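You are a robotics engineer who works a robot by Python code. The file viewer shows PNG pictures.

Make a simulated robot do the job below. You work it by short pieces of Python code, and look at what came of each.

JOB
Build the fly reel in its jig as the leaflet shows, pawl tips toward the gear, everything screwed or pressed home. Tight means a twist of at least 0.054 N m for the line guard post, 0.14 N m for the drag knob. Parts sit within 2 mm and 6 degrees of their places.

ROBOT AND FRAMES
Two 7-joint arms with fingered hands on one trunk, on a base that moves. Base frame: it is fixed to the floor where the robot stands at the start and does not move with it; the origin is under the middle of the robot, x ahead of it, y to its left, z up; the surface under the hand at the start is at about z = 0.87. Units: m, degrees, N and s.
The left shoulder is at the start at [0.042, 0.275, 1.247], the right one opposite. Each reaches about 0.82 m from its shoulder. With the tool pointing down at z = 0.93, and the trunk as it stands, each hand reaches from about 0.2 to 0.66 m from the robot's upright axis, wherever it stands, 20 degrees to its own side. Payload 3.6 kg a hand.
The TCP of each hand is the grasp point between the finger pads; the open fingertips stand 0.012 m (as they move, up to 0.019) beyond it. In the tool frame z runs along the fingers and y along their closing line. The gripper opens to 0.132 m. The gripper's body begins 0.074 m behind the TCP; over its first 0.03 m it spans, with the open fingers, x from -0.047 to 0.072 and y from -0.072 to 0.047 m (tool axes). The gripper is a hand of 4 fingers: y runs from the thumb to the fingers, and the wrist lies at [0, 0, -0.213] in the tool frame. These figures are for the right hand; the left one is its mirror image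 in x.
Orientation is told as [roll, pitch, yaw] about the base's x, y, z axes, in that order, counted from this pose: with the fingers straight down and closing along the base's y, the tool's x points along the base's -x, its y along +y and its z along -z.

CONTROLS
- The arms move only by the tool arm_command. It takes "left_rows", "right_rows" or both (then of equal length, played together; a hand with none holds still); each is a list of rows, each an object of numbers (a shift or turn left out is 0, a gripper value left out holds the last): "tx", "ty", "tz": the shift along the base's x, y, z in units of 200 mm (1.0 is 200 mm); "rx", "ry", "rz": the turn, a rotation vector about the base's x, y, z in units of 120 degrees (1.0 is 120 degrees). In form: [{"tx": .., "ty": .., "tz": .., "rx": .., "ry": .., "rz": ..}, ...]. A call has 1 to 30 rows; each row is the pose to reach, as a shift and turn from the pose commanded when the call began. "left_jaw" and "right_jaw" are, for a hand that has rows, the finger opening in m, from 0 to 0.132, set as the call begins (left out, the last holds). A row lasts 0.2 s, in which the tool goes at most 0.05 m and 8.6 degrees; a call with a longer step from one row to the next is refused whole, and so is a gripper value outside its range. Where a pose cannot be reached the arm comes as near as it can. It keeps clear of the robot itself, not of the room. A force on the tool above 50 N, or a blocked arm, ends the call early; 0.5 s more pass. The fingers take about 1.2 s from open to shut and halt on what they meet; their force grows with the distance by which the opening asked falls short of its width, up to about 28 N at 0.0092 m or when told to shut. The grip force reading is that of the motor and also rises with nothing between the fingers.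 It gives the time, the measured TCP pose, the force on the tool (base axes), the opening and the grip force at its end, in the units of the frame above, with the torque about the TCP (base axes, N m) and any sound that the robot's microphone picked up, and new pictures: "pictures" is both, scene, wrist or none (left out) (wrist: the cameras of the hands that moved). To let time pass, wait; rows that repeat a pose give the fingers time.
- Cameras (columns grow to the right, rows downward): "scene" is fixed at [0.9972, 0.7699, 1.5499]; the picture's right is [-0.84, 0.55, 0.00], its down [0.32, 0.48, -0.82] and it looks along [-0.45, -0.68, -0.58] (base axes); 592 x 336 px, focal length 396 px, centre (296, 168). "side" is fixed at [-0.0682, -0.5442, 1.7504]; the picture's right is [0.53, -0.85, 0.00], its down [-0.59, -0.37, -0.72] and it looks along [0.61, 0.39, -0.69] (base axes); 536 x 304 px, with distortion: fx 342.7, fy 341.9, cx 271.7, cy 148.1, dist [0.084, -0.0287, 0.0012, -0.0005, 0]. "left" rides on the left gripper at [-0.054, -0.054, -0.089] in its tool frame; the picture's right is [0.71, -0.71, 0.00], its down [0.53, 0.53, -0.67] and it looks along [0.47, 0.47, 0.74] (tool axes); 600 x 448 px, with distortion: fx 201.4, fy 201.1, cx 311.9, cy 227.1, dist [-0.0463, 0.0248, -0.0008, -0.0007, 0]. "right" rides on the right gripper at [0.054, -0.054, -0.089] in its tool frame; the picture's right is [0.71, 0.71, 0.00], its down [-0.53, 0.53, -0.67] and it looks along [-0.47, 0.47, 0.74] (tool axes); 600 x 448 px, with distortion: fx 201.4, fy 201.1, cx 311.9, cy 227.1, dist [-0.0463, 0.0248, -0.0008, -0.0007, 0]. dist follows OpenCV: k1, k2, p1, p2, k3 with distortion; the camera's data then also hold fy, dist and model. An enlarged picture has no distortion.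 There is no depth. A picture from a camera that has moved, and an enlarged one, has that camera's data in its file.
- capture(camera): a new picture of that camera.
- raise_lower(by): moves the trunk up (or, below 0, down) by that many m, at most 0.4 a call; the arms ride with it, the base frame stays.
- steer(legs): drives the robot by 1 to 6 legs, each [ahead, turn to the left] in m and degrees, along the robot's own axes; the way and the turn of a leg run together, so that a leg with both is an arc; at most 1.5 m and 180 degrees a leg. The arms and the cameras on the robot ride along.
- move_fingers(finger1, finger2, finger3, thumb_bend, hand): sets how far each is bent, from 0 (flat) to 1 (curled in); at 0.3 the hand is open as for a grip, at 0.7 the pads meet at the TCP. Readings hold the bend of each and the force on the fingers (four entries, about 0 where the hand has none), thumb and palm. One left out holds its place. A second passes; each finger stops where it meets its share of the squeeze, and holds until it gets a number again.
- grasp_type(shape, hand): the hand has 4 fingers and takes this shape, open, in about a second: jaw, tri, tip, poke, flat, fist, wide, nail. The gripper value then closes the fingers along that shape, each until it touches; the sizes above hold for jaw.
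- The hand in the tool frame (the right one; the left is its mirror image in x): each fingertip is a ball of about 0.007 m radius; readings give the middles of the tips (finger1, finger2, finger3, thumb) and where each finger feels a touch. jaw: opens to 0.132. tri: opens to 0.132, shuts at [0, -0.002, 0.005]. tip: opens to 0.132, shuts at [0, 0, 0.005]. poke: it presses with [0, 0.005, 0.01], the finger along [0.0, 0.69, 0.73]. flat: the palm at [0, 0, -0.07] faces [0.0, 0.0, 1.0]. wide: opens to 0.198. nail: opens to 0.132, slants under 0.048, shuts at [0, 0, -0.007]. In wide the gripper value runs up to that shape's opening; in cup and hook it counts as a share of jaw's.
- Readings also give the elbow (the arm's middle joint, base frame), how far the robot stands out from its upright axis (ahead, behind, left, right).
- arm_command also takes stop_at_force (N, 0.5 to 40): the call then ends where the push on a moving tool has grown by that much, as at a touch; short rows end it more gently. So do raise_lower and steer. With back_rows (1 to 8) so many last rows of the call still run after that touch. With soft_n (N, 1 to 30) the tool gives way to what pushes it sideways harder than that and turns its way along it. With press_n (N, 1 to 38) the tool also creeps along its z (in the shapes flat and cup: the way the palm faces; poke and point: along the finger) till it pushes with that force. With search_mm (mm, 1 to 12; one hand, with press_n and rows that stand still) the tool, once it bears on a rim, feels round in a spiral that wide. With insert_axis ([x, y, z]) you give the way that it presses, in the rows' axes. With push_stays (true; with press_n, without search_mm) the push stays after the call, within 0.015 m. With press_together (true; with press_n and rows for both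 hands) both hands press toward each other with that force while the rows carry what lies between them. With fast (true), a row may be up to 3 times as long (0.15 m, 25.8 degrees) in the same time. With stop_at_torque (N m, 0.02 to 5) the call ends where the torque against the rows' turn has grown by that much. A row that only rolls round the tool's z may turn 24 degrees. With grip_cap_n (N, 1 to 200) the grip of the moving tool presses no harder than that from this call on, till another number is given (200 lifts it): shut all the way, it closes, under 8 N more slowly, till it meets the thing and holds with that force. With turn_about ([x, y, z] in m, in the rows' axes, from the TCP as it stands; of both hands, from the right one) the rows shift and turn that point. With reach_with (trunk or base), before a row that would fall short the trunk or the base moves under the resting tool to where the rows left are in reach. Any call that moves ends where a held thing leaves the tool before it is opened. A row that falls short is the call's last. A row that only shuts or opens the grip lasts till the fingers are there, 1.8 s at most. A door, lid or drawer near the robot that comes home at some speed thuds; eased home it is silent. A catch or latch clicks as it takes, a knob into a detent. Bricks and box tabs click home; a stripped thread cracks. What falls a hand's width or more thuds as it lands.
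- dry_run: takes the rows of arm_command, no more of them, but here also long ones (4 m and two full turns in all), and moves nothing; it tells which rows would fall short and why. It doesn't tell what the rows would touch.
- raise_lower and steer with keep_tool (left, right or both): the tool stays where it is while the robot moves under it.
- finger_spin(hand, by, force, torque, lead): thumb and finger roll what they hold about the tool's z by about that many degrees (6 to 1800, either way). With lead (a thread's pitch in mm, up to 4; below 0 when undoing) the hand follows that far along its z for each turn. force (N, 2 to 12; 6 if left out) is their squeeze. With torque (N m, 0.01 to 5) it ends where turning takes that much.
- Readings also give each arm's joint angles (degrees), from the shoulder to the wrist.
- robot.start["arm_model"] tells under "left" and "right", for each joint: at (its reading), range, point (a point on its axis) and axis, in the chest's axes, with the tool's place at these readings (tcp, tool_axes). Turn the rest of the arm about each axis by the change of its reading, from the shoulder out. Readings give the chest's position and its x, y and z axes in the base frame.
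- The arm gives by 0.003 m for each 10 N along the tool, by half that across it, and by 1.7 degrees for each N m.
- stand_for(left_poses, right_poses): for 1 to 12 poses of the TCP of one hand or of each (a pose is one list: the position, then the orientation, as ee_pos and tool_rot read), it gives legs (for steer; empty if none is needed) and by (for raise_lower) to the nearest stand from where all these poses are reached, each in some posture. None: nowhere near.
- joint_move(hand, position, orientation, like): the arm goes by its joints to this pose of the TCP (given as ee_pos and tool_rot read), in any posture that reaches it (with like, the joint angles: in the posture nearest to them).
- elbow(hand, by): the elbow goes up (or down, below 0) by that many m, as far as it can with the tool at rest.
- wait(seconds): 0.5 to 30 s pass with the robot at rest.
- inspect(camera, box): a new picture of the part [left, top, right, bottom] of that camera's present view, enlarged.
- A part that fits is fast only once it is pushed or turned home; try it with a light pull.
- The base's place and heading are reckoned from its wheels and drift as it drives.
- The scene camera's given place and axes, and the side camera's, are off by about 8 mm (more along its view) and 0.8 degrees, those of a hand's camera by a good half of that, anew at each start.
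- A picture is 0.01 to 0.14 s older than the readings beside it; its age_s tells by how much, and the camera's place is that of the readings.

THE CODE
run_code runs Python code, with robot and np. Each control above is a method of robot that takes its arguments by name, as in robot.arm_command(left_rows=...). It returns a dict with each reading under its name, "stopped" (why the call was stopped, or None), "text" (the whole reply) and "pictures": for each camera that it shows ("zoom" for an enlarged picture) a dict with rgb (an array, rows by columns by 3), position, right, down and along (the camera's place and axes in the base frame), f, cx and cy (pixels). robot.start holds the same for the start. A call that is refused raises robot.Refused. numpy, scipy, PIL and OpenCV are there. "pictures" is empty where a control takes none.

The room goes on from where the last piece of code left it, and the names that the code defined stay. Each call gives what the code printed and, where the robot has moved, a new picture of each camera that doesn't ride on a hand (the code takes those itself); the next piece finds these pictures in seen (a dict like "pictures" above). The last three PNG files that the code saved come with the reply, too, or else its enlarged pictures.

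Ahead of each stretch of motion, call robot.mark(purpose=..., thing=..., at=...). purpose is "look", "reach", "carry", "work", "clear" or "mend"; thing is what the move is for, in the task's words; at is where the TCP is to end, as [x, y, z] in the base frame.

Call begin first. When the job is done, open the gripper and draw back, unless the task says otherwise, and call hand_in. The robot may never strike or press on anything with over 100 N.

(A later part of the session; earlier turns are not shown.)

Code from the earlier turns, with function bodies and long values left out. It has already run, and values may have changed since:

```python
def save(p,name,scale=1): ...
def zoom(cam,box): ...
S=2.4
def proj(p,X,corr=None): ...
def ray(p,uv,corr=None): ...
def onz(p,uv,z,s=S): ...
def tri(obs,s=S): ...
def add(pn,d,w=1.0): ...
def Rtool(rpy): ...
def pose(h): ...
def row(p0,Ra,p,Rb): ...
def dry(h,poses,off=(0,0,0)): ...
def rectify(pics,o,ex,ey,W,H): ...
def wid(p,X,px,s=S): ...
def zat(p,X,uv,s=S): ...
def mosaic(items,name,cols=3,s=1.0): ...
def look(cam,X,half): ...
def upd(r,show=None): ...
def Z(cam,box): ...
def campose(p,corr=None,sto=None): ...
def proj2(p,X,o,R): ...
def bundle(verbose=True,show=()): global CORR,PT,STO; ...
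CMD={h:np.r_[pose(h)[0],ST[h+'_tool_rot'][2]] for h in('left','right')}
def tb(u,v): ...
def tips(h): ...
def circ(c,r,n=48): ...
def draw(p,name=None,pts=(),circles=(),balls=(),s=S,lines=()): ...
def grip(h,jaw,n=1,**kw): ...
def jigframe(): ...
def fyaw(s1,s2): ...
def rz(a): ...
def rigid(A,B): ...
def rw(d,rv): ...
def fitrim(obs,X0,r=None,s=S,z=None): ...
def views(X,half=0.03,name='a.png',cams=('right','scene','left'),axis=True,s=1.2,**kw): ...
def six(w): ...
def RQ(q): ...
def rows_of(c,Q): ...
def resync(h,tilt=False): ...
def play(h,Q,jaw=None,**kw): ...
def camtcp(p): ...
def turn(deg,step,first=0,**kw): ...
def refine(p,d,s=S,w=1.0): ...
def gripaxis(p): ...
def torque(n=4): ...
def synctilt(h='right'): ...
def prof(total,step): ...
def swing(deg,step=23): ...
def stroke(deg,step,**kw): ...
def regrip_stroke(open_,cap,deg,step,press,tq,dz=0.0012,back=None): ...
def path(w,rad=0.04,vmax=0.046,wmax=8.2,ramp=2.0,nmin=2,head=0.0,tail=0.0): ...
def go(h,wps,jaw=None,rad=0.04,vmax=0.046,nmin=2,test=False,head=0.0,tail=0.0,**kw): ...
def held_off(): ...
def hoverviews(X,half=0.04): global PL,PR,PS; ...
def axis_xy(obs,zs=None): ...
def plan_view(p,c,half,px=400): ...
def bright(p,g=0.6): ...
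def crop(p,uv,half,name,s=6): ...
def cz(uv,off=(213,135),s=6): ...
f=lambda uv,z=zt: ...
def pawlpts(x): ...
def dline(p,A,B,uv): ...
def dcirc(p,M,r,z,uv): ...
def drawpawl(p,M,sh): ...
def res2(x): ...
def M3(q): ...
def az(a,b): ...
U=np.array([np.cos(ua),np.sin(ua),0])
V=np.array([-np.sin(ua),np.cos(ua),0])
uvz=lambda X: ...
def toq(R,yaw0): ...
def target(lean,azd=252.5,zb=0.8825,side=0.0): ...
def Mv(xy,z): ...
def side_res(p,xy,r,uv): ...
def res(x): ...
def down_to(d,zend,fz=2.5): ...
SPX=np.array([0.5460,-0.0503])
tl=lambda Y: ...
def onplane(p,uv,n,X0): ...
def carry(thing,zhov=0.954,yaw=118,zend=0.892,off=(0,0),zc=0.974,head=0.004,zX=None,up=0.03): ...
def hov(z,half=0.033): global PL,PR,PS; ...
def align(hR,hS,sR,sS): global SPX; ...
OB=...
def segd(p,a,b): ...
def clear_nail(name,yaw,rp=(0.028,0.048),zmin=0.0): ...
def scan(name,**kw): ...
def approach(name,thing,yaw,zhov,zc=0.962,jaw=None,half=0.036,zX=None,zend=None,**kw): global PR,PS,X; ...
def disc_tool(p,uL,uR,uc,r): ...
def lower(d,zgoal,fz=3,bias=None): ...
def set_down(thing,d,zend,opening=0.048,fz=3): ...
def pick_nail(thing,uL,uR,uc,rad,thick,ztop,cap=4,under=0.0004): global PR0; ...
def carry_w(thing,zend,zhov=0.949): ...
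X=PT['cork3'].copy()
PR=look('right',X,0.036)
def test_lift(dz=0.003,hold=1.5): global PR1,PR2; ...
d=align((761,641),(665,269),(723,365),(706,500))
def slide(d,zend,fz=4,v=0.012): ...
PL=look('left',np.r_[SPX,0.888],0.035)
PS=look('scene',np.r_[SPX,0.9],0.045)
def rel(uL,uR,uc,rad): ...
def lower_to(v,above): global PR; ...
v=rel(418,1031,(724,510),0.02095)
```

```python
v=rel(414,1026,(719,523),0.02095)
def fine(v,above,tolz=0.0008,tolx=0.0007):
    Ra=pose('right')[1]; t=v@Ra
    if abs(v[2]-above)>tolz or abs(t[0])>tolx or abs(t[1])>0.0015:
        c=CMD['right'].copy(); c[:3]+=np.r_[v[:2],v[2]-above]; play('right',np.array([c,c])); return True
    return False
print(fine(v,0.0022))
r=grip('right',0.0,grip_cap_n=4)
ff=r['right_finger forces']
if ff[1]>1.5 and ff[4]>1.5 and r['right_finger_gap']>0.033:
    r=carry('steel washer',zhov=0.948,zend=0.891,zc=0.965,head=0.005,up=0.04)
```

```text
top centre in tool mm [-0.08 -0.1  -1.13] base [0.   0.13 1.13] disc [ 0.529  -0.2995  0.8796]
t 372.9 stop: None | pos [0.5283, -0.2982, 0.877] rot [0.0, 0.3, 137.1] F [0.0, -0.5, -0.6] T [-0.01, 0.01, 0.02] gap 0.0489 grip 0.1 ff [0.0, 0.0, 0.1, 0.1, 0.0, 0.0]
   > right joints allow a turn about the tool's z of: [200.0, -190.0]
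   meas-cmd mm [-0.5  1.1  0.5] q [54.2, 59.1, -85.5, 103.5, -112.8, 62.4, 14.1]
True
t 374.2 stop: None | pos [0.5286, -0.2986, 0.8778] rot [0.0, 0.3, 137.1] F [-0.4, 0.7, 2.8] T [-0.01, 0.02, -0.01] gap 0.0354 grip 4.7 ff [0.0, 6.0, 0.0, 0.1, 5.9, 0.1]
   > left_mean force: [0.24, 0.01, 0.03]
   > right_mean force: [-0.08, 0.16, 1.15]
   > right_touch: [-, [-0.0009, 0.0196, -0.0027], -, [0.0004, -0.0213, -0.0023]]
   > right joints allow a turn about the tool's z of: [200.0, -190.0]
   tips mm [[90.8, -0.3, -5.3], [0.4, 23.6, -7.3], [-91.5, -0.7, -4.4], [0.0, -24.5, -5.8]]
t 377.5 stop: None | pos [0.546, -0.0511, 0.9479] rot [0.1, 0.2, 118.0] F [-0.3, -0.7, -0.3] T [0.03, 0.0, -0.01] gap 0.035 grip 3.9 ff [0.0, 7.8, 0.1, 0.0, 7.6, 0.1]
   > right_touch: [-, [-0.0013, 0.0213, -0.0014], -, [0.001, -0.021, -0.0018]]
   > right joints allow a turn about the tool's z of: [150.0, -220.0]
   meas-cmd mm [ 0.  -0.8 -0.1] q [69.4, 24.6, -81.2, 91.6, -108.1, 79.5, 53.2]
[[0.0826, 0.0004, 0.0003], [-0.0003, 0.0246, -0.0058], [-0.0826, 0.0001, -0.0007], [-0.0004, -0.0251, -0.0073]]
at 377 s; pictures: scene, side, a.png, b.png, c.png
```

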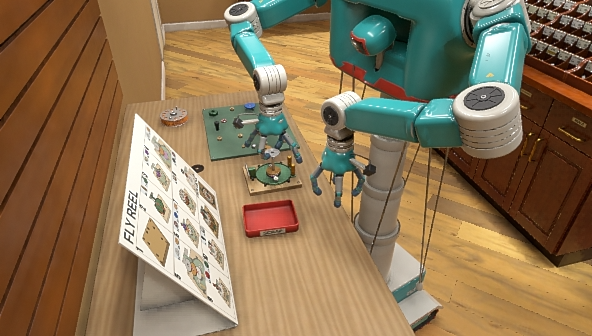

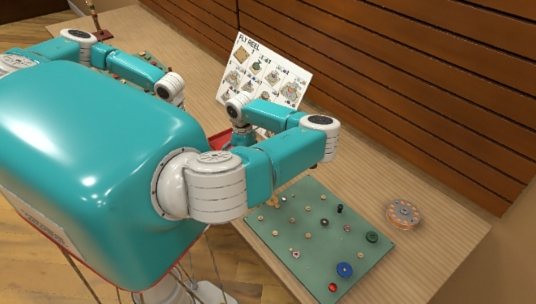

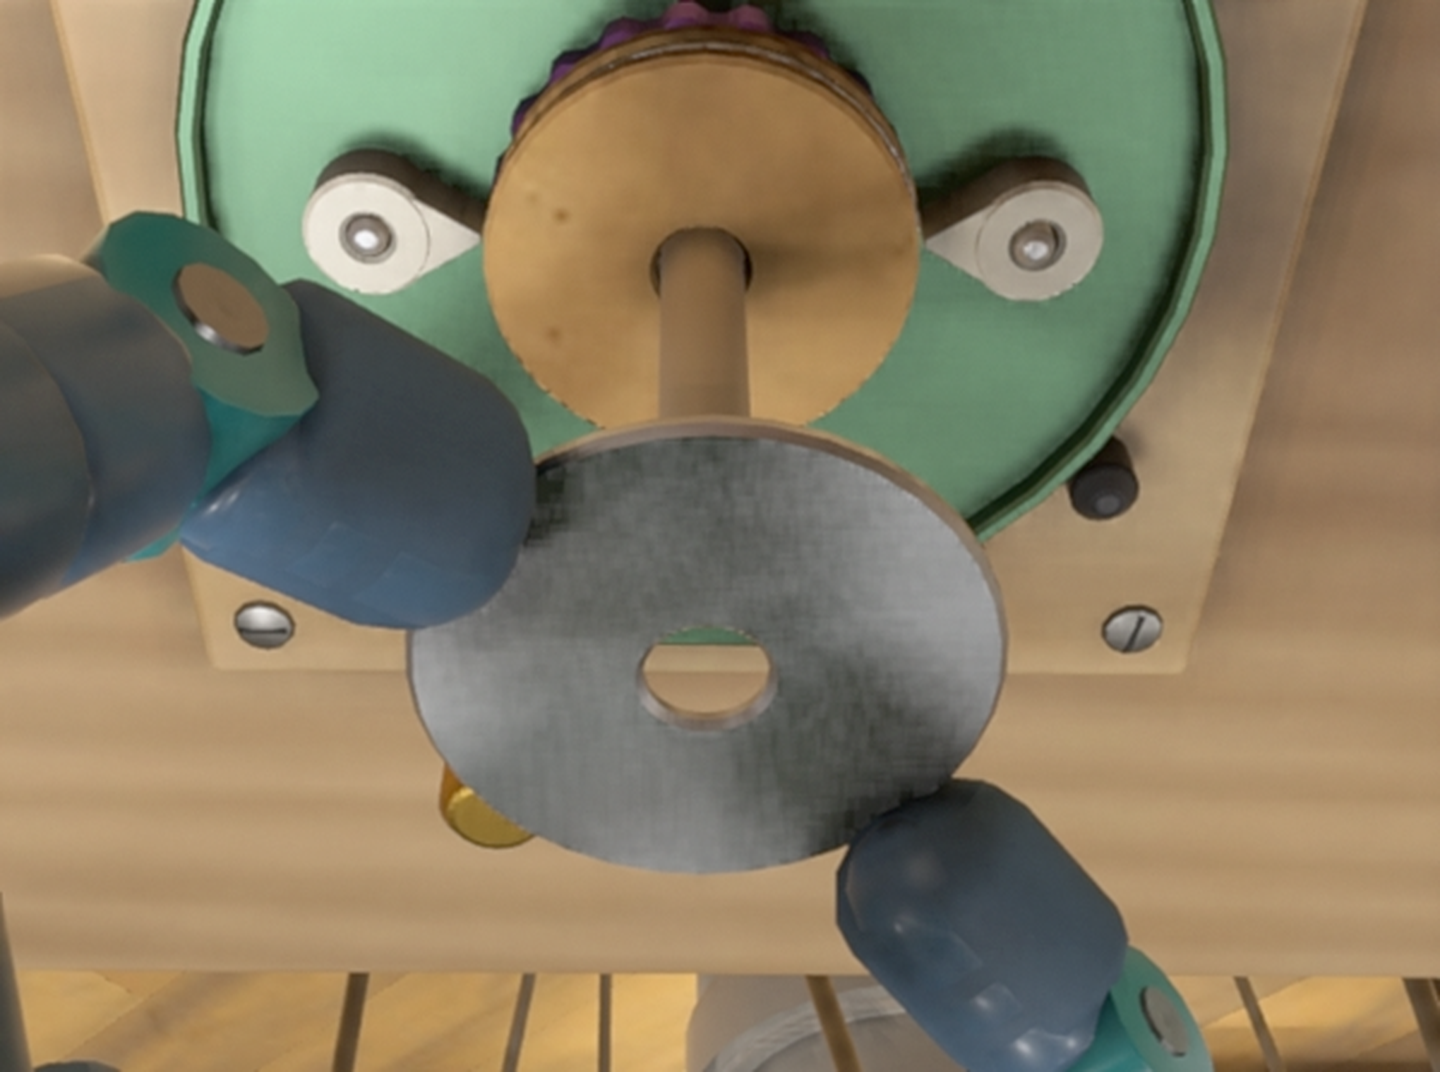

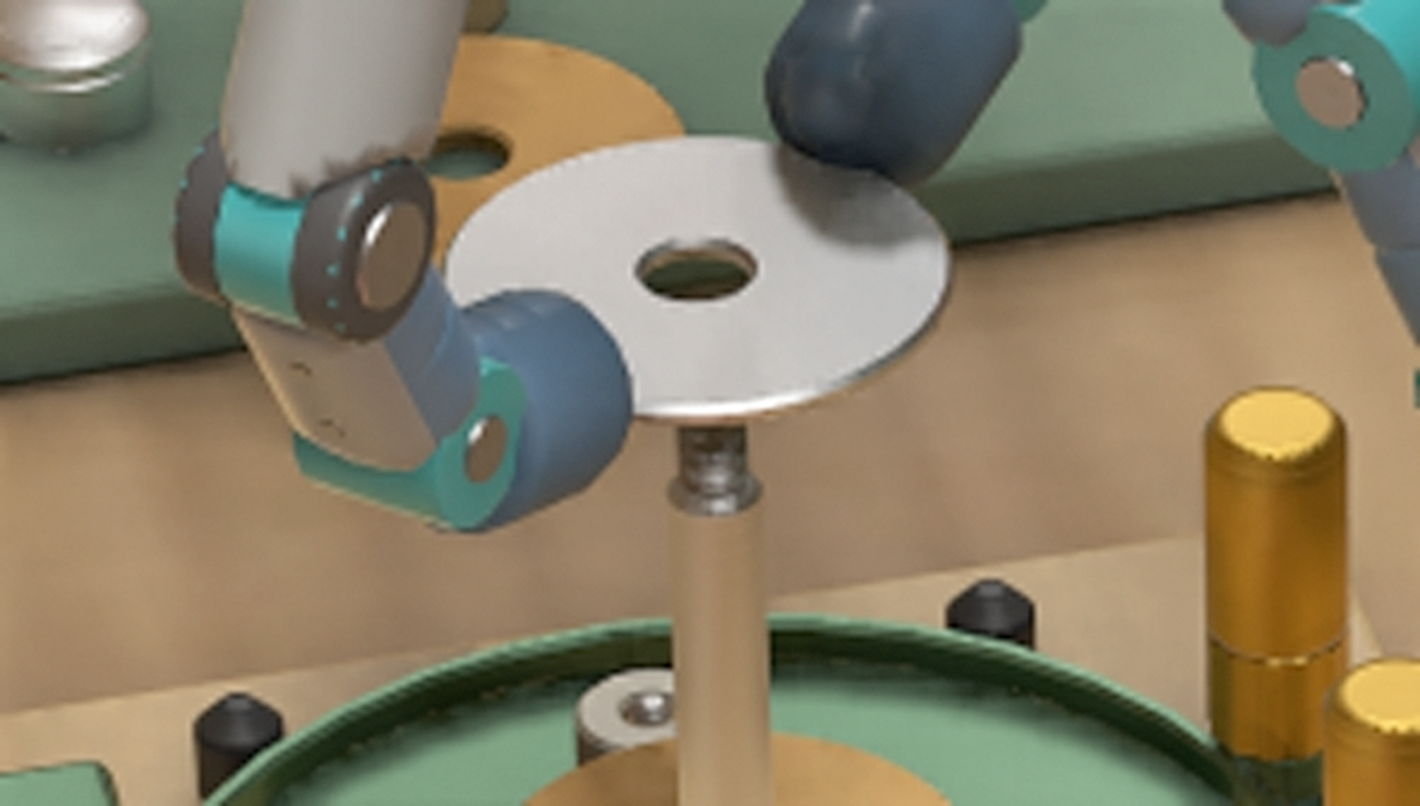

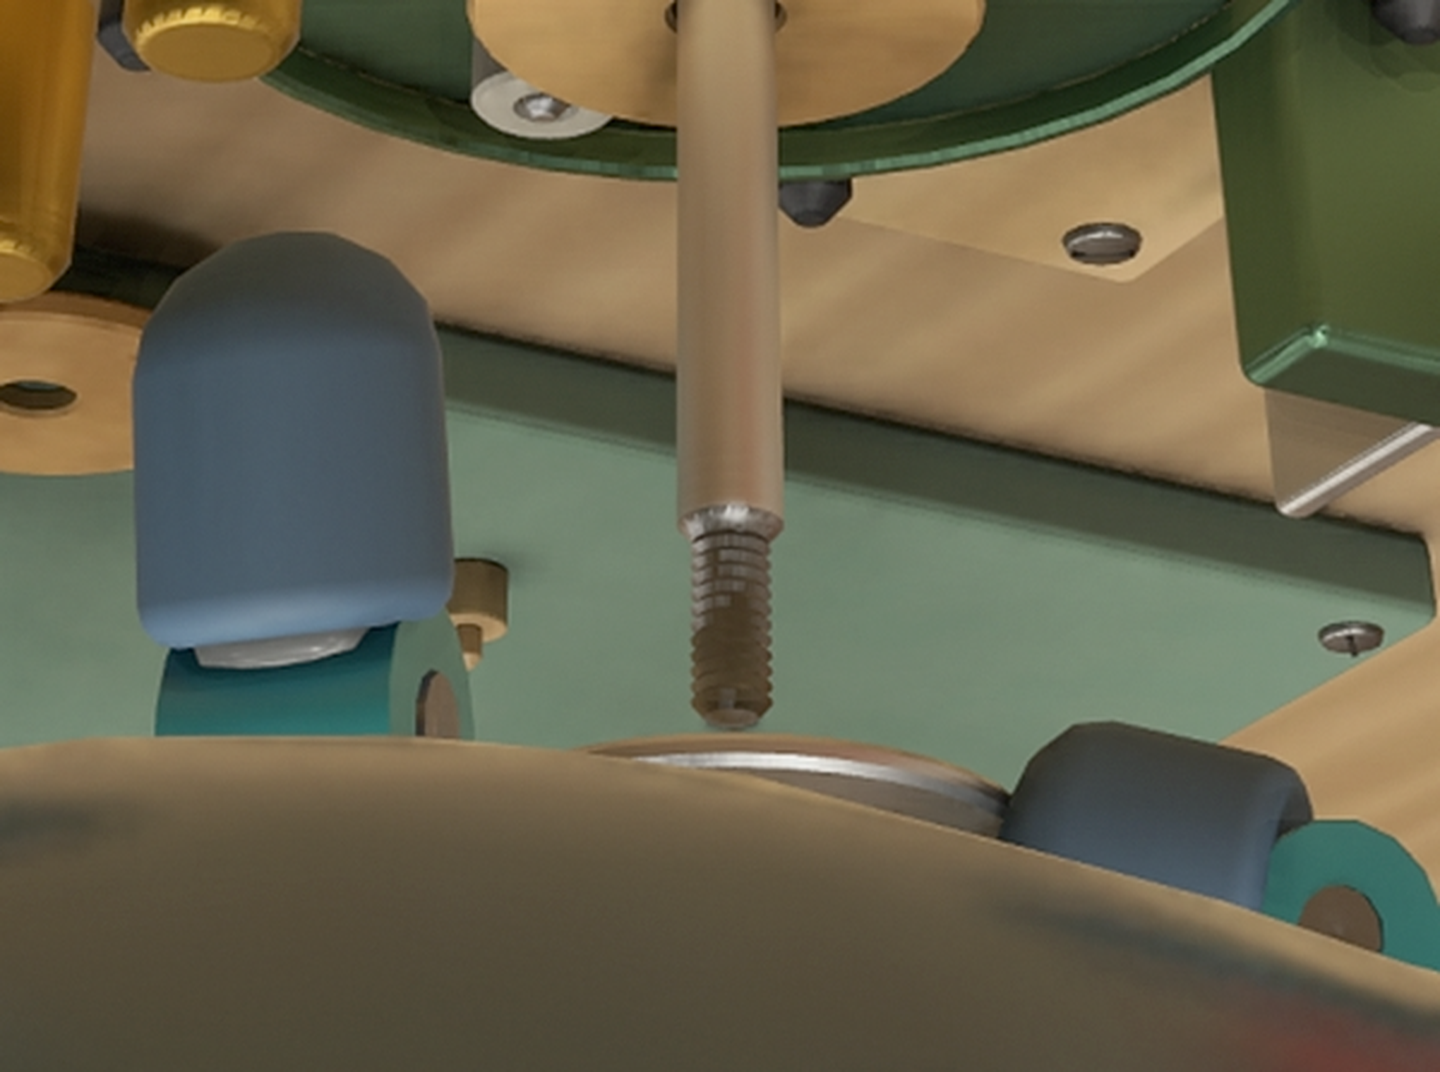

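```python
d=align((707,678),(696,268),(704,415),(715,500))
ok=set_down('steel washer',d,0.8915)
del OB['steel2']; OB['pg9']=(0.5292,-0.2994,8,0.8815)
Jc=np.mean([PT[k] for k in('J1','J2','J3','J4')],0); ju=max(abs((PT[k]-Jc)@U) for k in('J1','J2','J3','J4'))+0.008; jv=max(abs((PT[k]-Jc)@V) for k in('J1','J2','J3','J4'))+0.008
def jigd(p):
    q=np.r_[p,0]-Jc; a=np.maximum([abs(q@U)-ju,abs(q@V)-jv],0); return np.linalg.norm(a)*1000
ckp=PT['corkF'][:2]; eN=(PT['mA']+PT['mB'])/2+V*0.008
print('cork inside the edge by',(eN-PT['corkF'])@V)
for y in range(100,126,2):
    e=np.array([np.cos(np.radians(y)),np.sin(np.radians(y))]); print(y,clear_nail('corkF',y,rp=(0.026,0.048)),'jig',round(jigd(ckp+e*0.097)-8.5,1))
PL=look('left',np.r_[SPX,0.888],0.035); save(bright(PL,0.8),'a.png',1.4)
```

```text
hole [ 0.5472 -0.0496] z 0.9504 0.951 spindle [ 0.5464 -0.0494] d mm [-0.83  0.18] tcp [ 0.5472 -0.0497  0.9486]
t 380.4 stop: None | pos [0.5459, -0.0501, 0.8931] rot [0.1, 0.2, 118.0] F [0.6, -0.6, -0.4] T [-0.01, 0.02, -0.02] gap 0.035 grip 5.0 ff [0.1, 8.3, 0.0, 0.0, 7.8, 0.0]
   > right_touch: [-, [-0.0016, 0.0214, -0.0002], -, [0.0011, -0.021, -0.0015]]
   > right joints allow a turn about the tool's z of: [150.0, -220.0]
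   meas-cmd mm [0.7 0.  1.6] q [65.1, 21.4, -84.5, 84.9, -112.1, 74.4, 50.8]
t 381.7 stop: None | pos [0.5457, -0.05, 0.8931] rot [0.1, 0.2, 118.0] F [0.1, -0.3, 0.4] T [0.01, 0.01, -0.03] gap 0.0496 grip 0.0 ff [0.1, 0.0, 0.0, 0.0, 0.0, 0.0]
   > left_mean force: [-0.02, 0.02, 0.19]
   > right_mean force: [0.23, 0.0, -0.04]
   > right joints allow a turn about the tool's z of: [150.0, -220.0]
   tips mm [[95.2, 0.1, -8.3], [-0.1, 30.2, -5.8], [-93.5, -0.4, -7.4], [-0.9, -31.1, -7.4]]
cork inside the edge by 0.00950621160957063
100 (np.float64(7.443809301071745), 'pg9') jig -8.5
102 (np.float64(5.917298456356196), 'pg9') jig -8.5
104 (np.float64(4.9383805928591045), 'pg9') jig -8.5
106 (np.float64(4.584709765052445), 'pg9') jig -8.5
108 (np.float64(4.887754984991975), 'pg9') jig -6.8
110 (np.float64(5.820432641051891), 'pg9') jig -4.8
112 (np.float64(5.627083719141162), 'pg3') jig -2.6
114 (np.float64(4.745041959251488), 'pg3') jig 0.3
116 (np.float64(3.8578636833372144), 'pg3') jig 3.4
118 (np.float64(2.9660016382004137), 'pg3') jig 6.7
120 (np.float64(2.0699461068446787), 'pg3') jig 10.1
122 (np.float64(1.1702341157675065), 'pg3') jig 13.5
124 (np.float64(0.2674616658634683), 'pg3') jig 16.8
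at 382 s; pictures: scene, side, a.png
```

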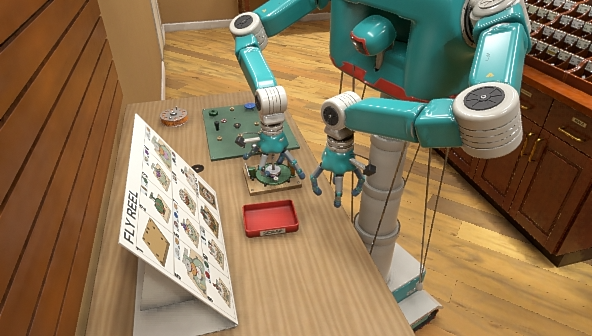

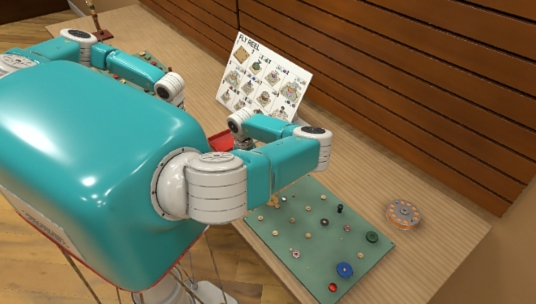

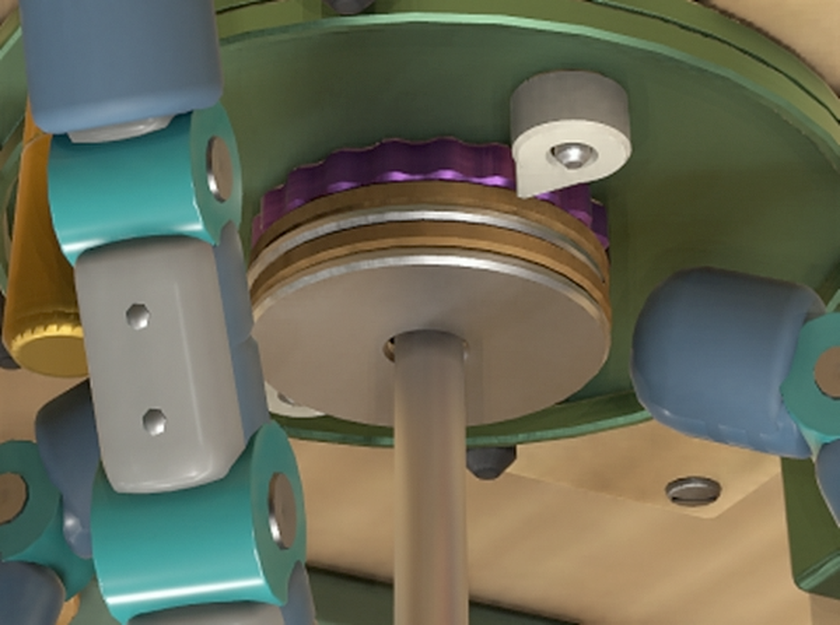

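```python
r=approach('corkF','cork washer',116,0.880,zend=0.870,half=0.042)
robot.mark(purpose='mend',thing='cork washer',at=[X[0],X[1],0.870])
```

```text
t 384.3 stop: None | pos [0.4961, -0.1862, 0.8796] rot [0.6, 0.2, 116.2] F [-0.6, 0.0, 0.1] T [0.01, -0.03, -0.03] gap 0.0492 grip 0.0 ff [0.0, 0.0, 0.0, 0.0, 0.0, 0.0]
   > right joints allow a turn about the tool's z of: [160.0, -250.0]
   meas-cmd mm [-0.4 -0.3 -0.4] q [57.2, 44.8, -87.0, 107.5, -118.2, 70.7, 53.1]
[[0.0952, 0.0001, -0.0083], [-0.0001, 0.0302, -0.0058], [-0.0968, -0.0005, -0.0094], [-0.0009, -0.0311, -0.0074]]
at 384 s; pictures: scene, side, a.png, b.png
```

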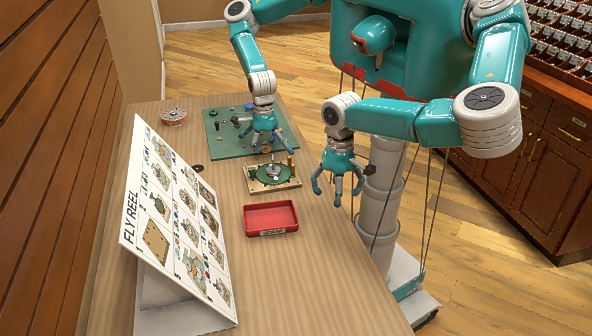

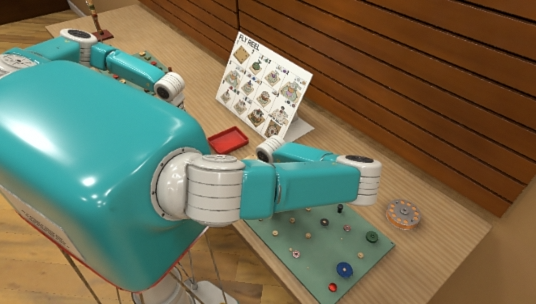

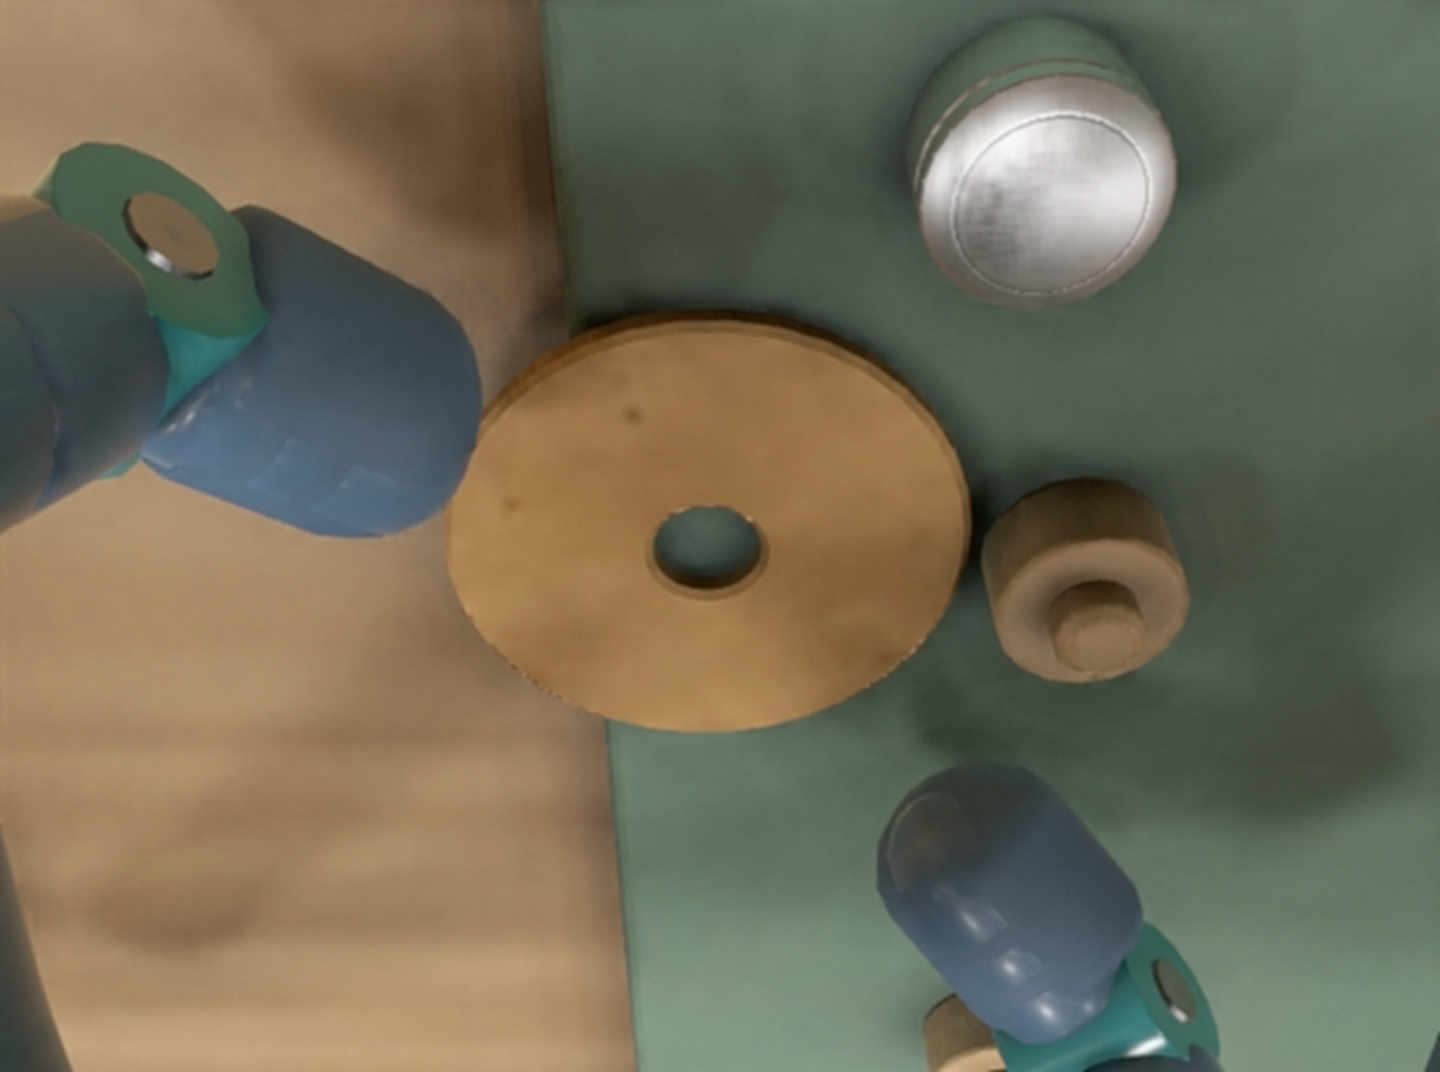

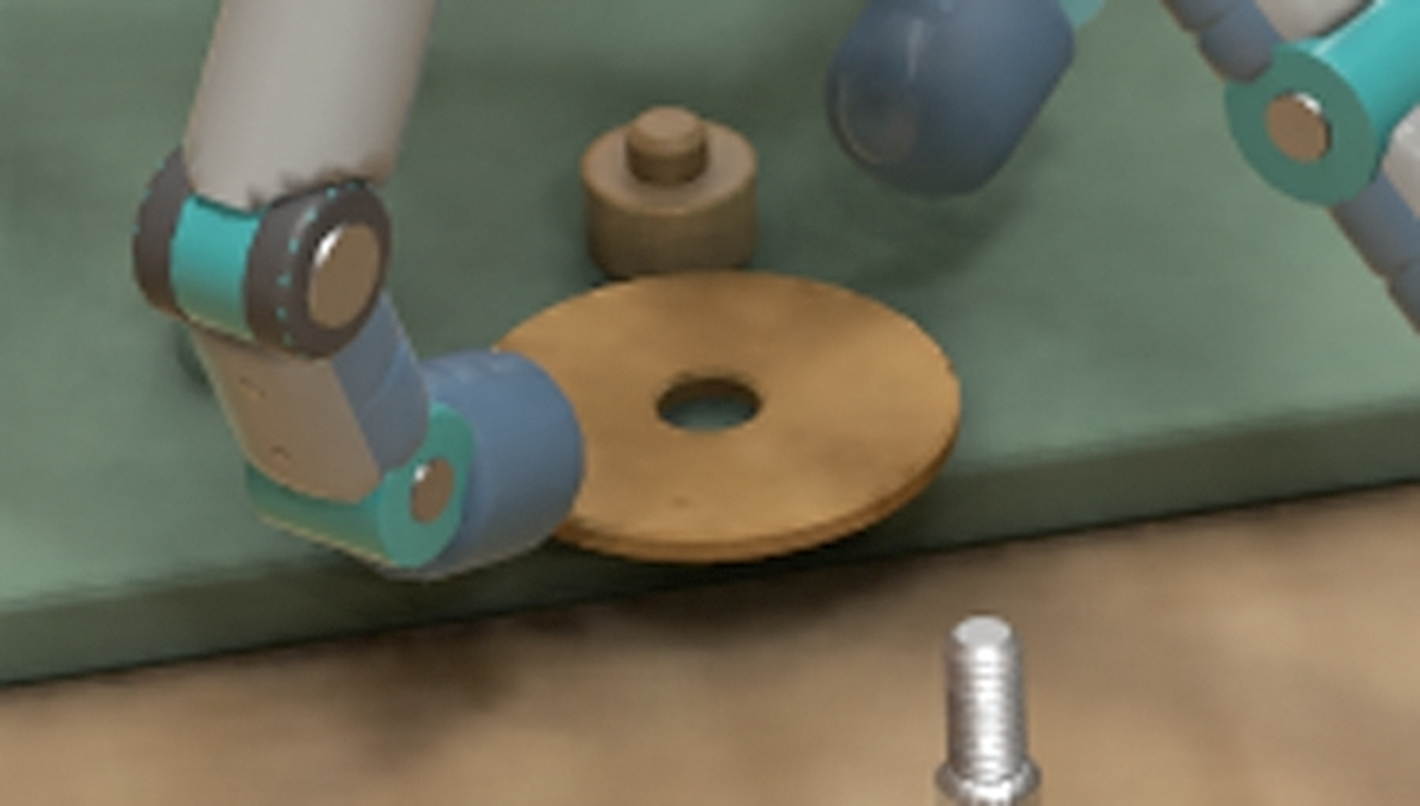

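```python
v=rel(446,971,(707,553),0.02095)
r=lower_to(v,0.0022)
```

```text
top centre in tool mm [-0.18 -0.19  7.55] base [ 0.03  0.19 -7.55] disc [ 0.4954 -0.1847  0.8728]
t 385.6 stop: None | pos [0.4974, -0.1869, 0.8709] rot [0.5, 0.2, 116.2] F [0.2, 1.3, 0.6] T [0.0, 0.02, -0.04] gap 0.0492 grip 0.0 ff [0.0, 0.1, 0.0, 0.0, 0.1, 0.0]
   > right joints allow a turn about the tool's z of: [160.0, -250.0]
   meas-cmd mm [ 0.9 -1.2  0.6] q [56.4, 44.1, -87.4, 106.2, -119.0, 69.9, 52.8]
at 386 s; pictures: scene, side, a.png
```

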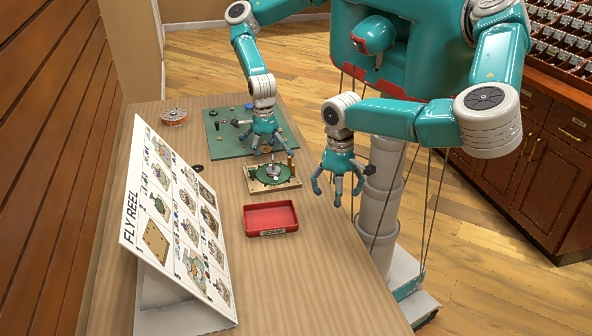

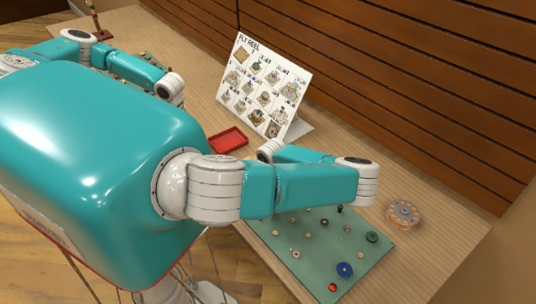

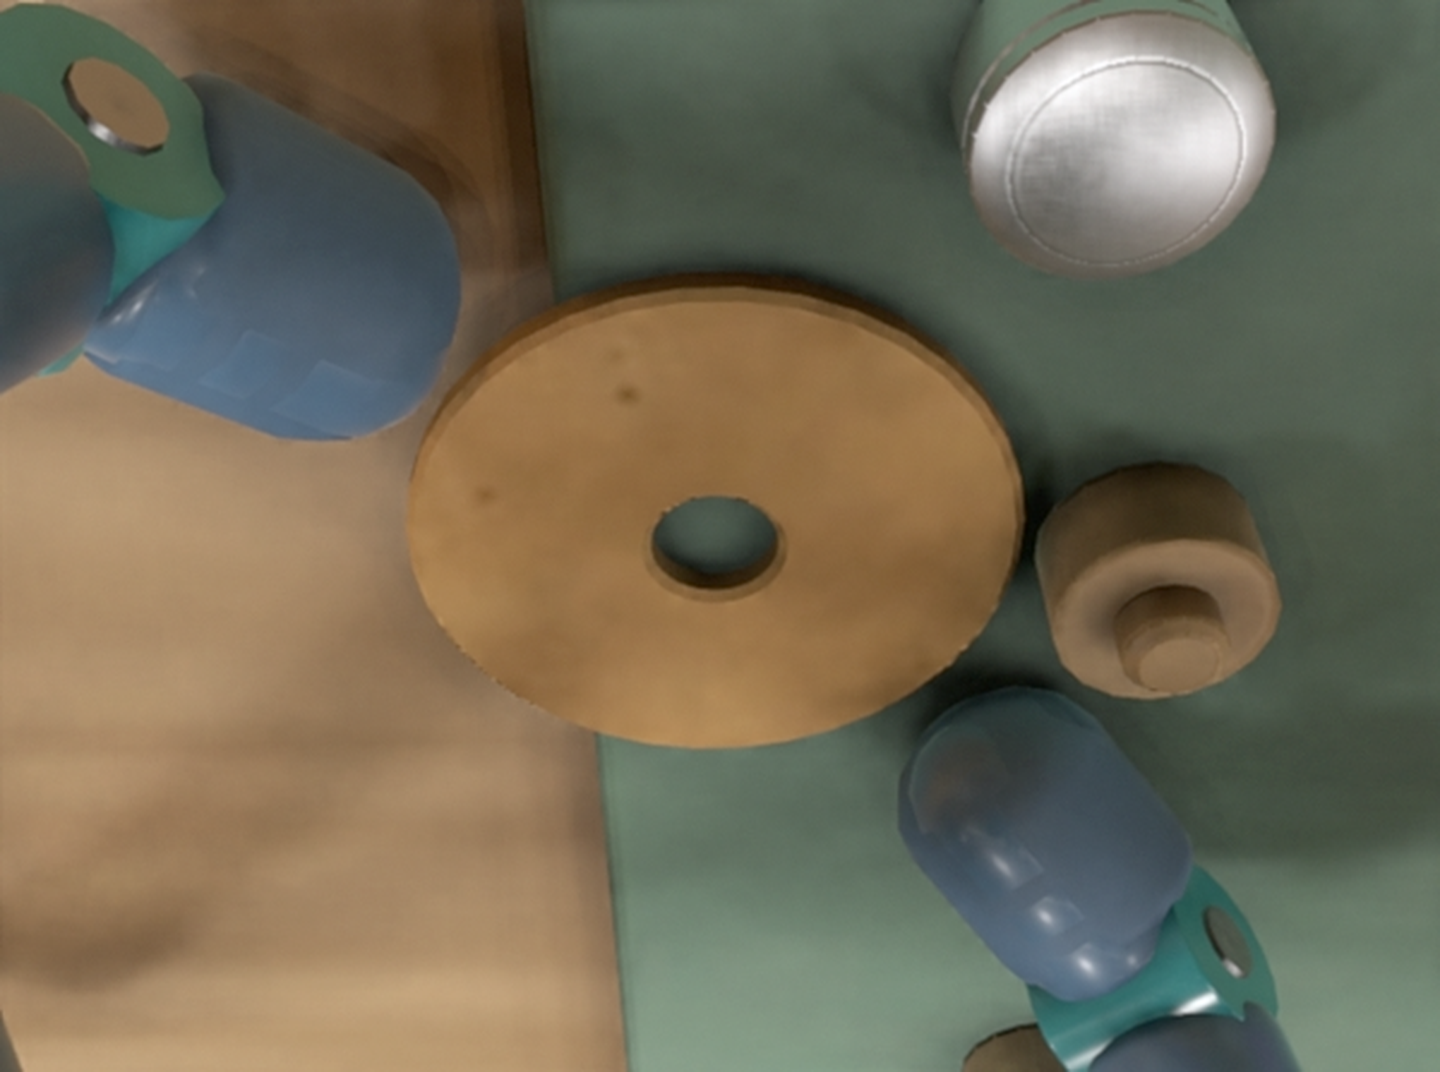

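```python
v=rel(407,1024,(716,548),0.02095)
t=v@pose('right')[1]
if abs(t[0])>0.0005:
    c=CMD['right'].copy(); c[:2]+=v[:2]; play('right',np.array([c,c]))
r=upd(robot.arm_command(right_rows=[{'tx':0.0}]*4,press_n=2),'right'); resync('right')
if r['right_finger forces'][1]<0.8:
    r=upd(robot.arm_command(right_rows=[{'tx':0.0}]*3,press_n=2),'right'); resync('right')
r=grip('right',0.0,grip_cap_n=5,press_n=2)
PR0=look('right',X,0.036); PS=look('scene',X,0.03)
mosaic([draw(bright(p,0.8),s=1.4) for p in (PR0,PS)],'b.png',2)
```

```text
top centre in tool mm [ 0.04  0.13 -2.12] base [-0.09 -0.08  2.12] disc [ 0.4958 -0.1855  0.873 ]
t 386.8 stop: None | pos [0.4979, -0.1861, 0.8703] rot [0.6, 0.2, 116.2] F [0.1, 0.3, -0.1] T [-0.01, 0.0, 0.0] gap 0.0487 grip 0.0 ff [0.0, 0.4, 0.1, 0.1, 0.0, 0.0]
   > left_mean force: [-0.06, -0.06, 0.3]
   > right_mean force: [0.18, -0.04, 0.62]
   > right joints allow a turn about the tool's z of: [160.0, -250.0]
t 387.6 stop: None | pos [0.4959, -0.1861, 0.8693] rot [0.6, 0.2, 116.1] F [-0.3, -0.3, 2.8] T [-0.04, 0.05, 0.02] gap 0.0487 grip 0.0 ff [0.0, 2.3, 0.1, 0.0, 0.1, 0.1]
   > left_mean force: [0.09, 0.0, 0.1]
   > right_mean force: [-0.37, 0.36, 1.52]
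   > right_touch: [-, [-0.0006, 0.0272, -0.001], -, -]
   > right joints allow a turn about the tool's z of: [160.0, -250.0]
t 388.7 stop: None | pos [0.4967, -0.1859, 0.8699] rot [0.5, 0.2, 116.2] F [0.0, 0.6, 1.2] T [-0.01, 0.03, -0.04] gap 0.0378 grip 4.9 ff [0.2, 4.5, 0.1, 0.0, 4.4, 0.1]
   > right_touch: [-, [0.0028, 0.0215, -0.002], -, [-0.0025, -0.0213, -0.0024]]
   > right joints allow a turn about the tool's z of: [160.0, -250.0]
   tips mm [[93.4, 0.2, -6.3], [-0.4, 25.2, -7.3], [-93.5, -0.3, -7.7], [-0.1, -25.5, -6.9]]
at 389 s; pictures: scene, side, b.png
```

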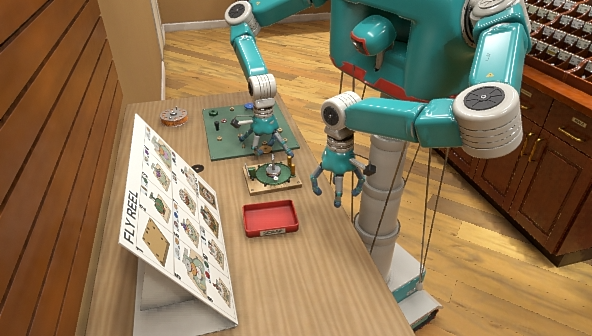

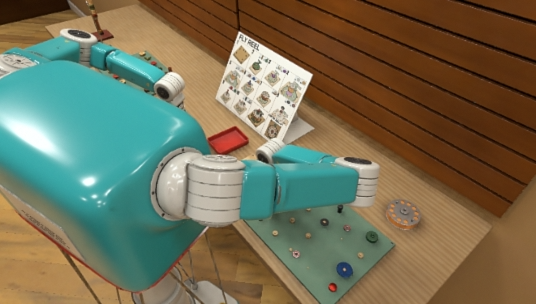

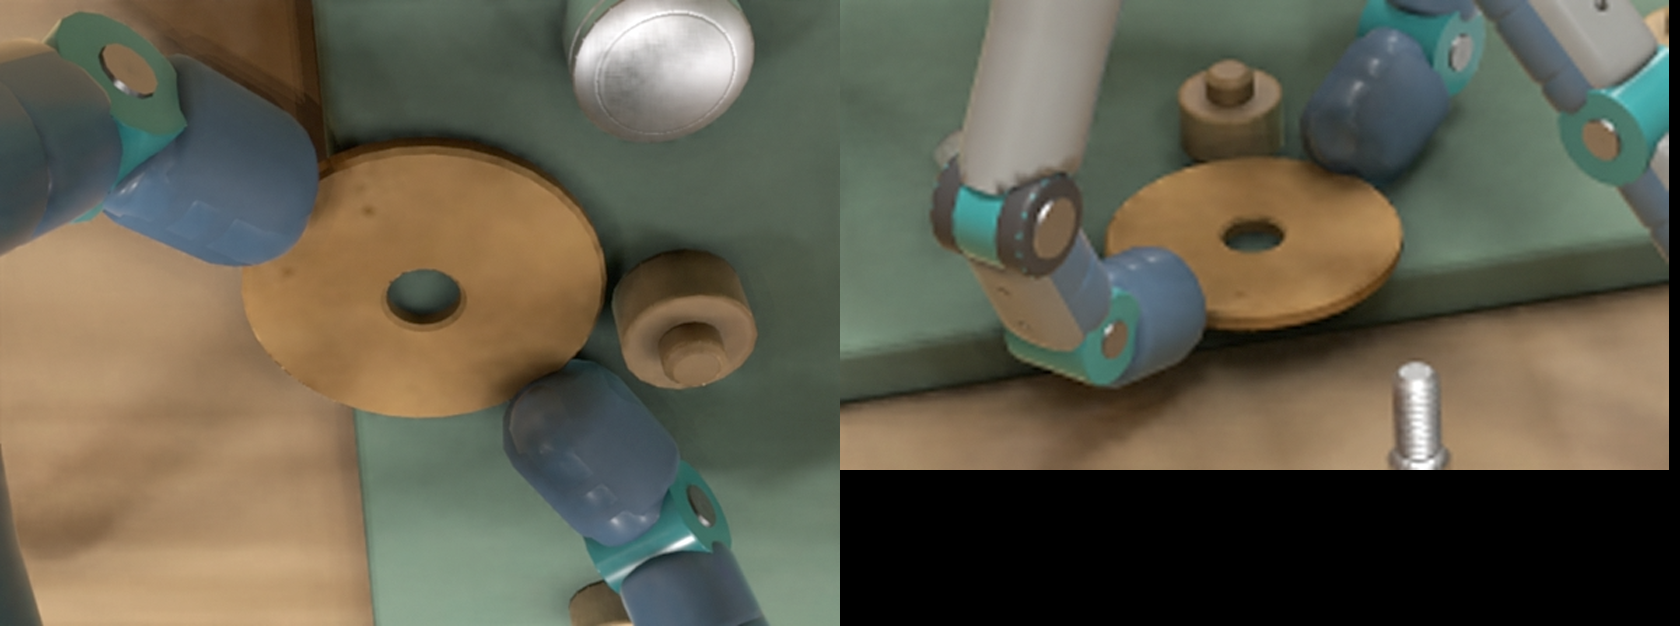

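```python
r=carry('cork washer',zhov=0.948,zend=0.893,zc=0.963,head=0.007,up=0.07)
```

```text
t 391.1 stop: None | pos [0.5463, -0.0499, 0.9467] rot [0.2, 0.1, 117.6] F [0.0, 0.6, 0.7] T [0.0, 0.01, 0.01] gap 0.0353 grip 5.0 ff [0.0, 3.8, 0.1, 0.1, 3.9, 0.1]
   > right_touch: [-, [0.0032, 0.0212, -0.0015], -, [-0.003, -0.0213, -0.0014]]
   > right joints allow a turn about the tool's z of: [150.0, -220.0]
   meas-cmd mm [ 0.3  0.4 -1.3] q [68.9, 24.4, -80.7, 91.1, -108.2, 79.7, 53.0]
[[0.079, -0.0002, 0.002], [-0.0004, 0.0243, -0.0073], [-0.0803, 0.0001, 0.0017], [-0.0007, -0.0243, -0.0062]]
at 391 s; pictures: scene, side, a.png, b.png, c.png
```

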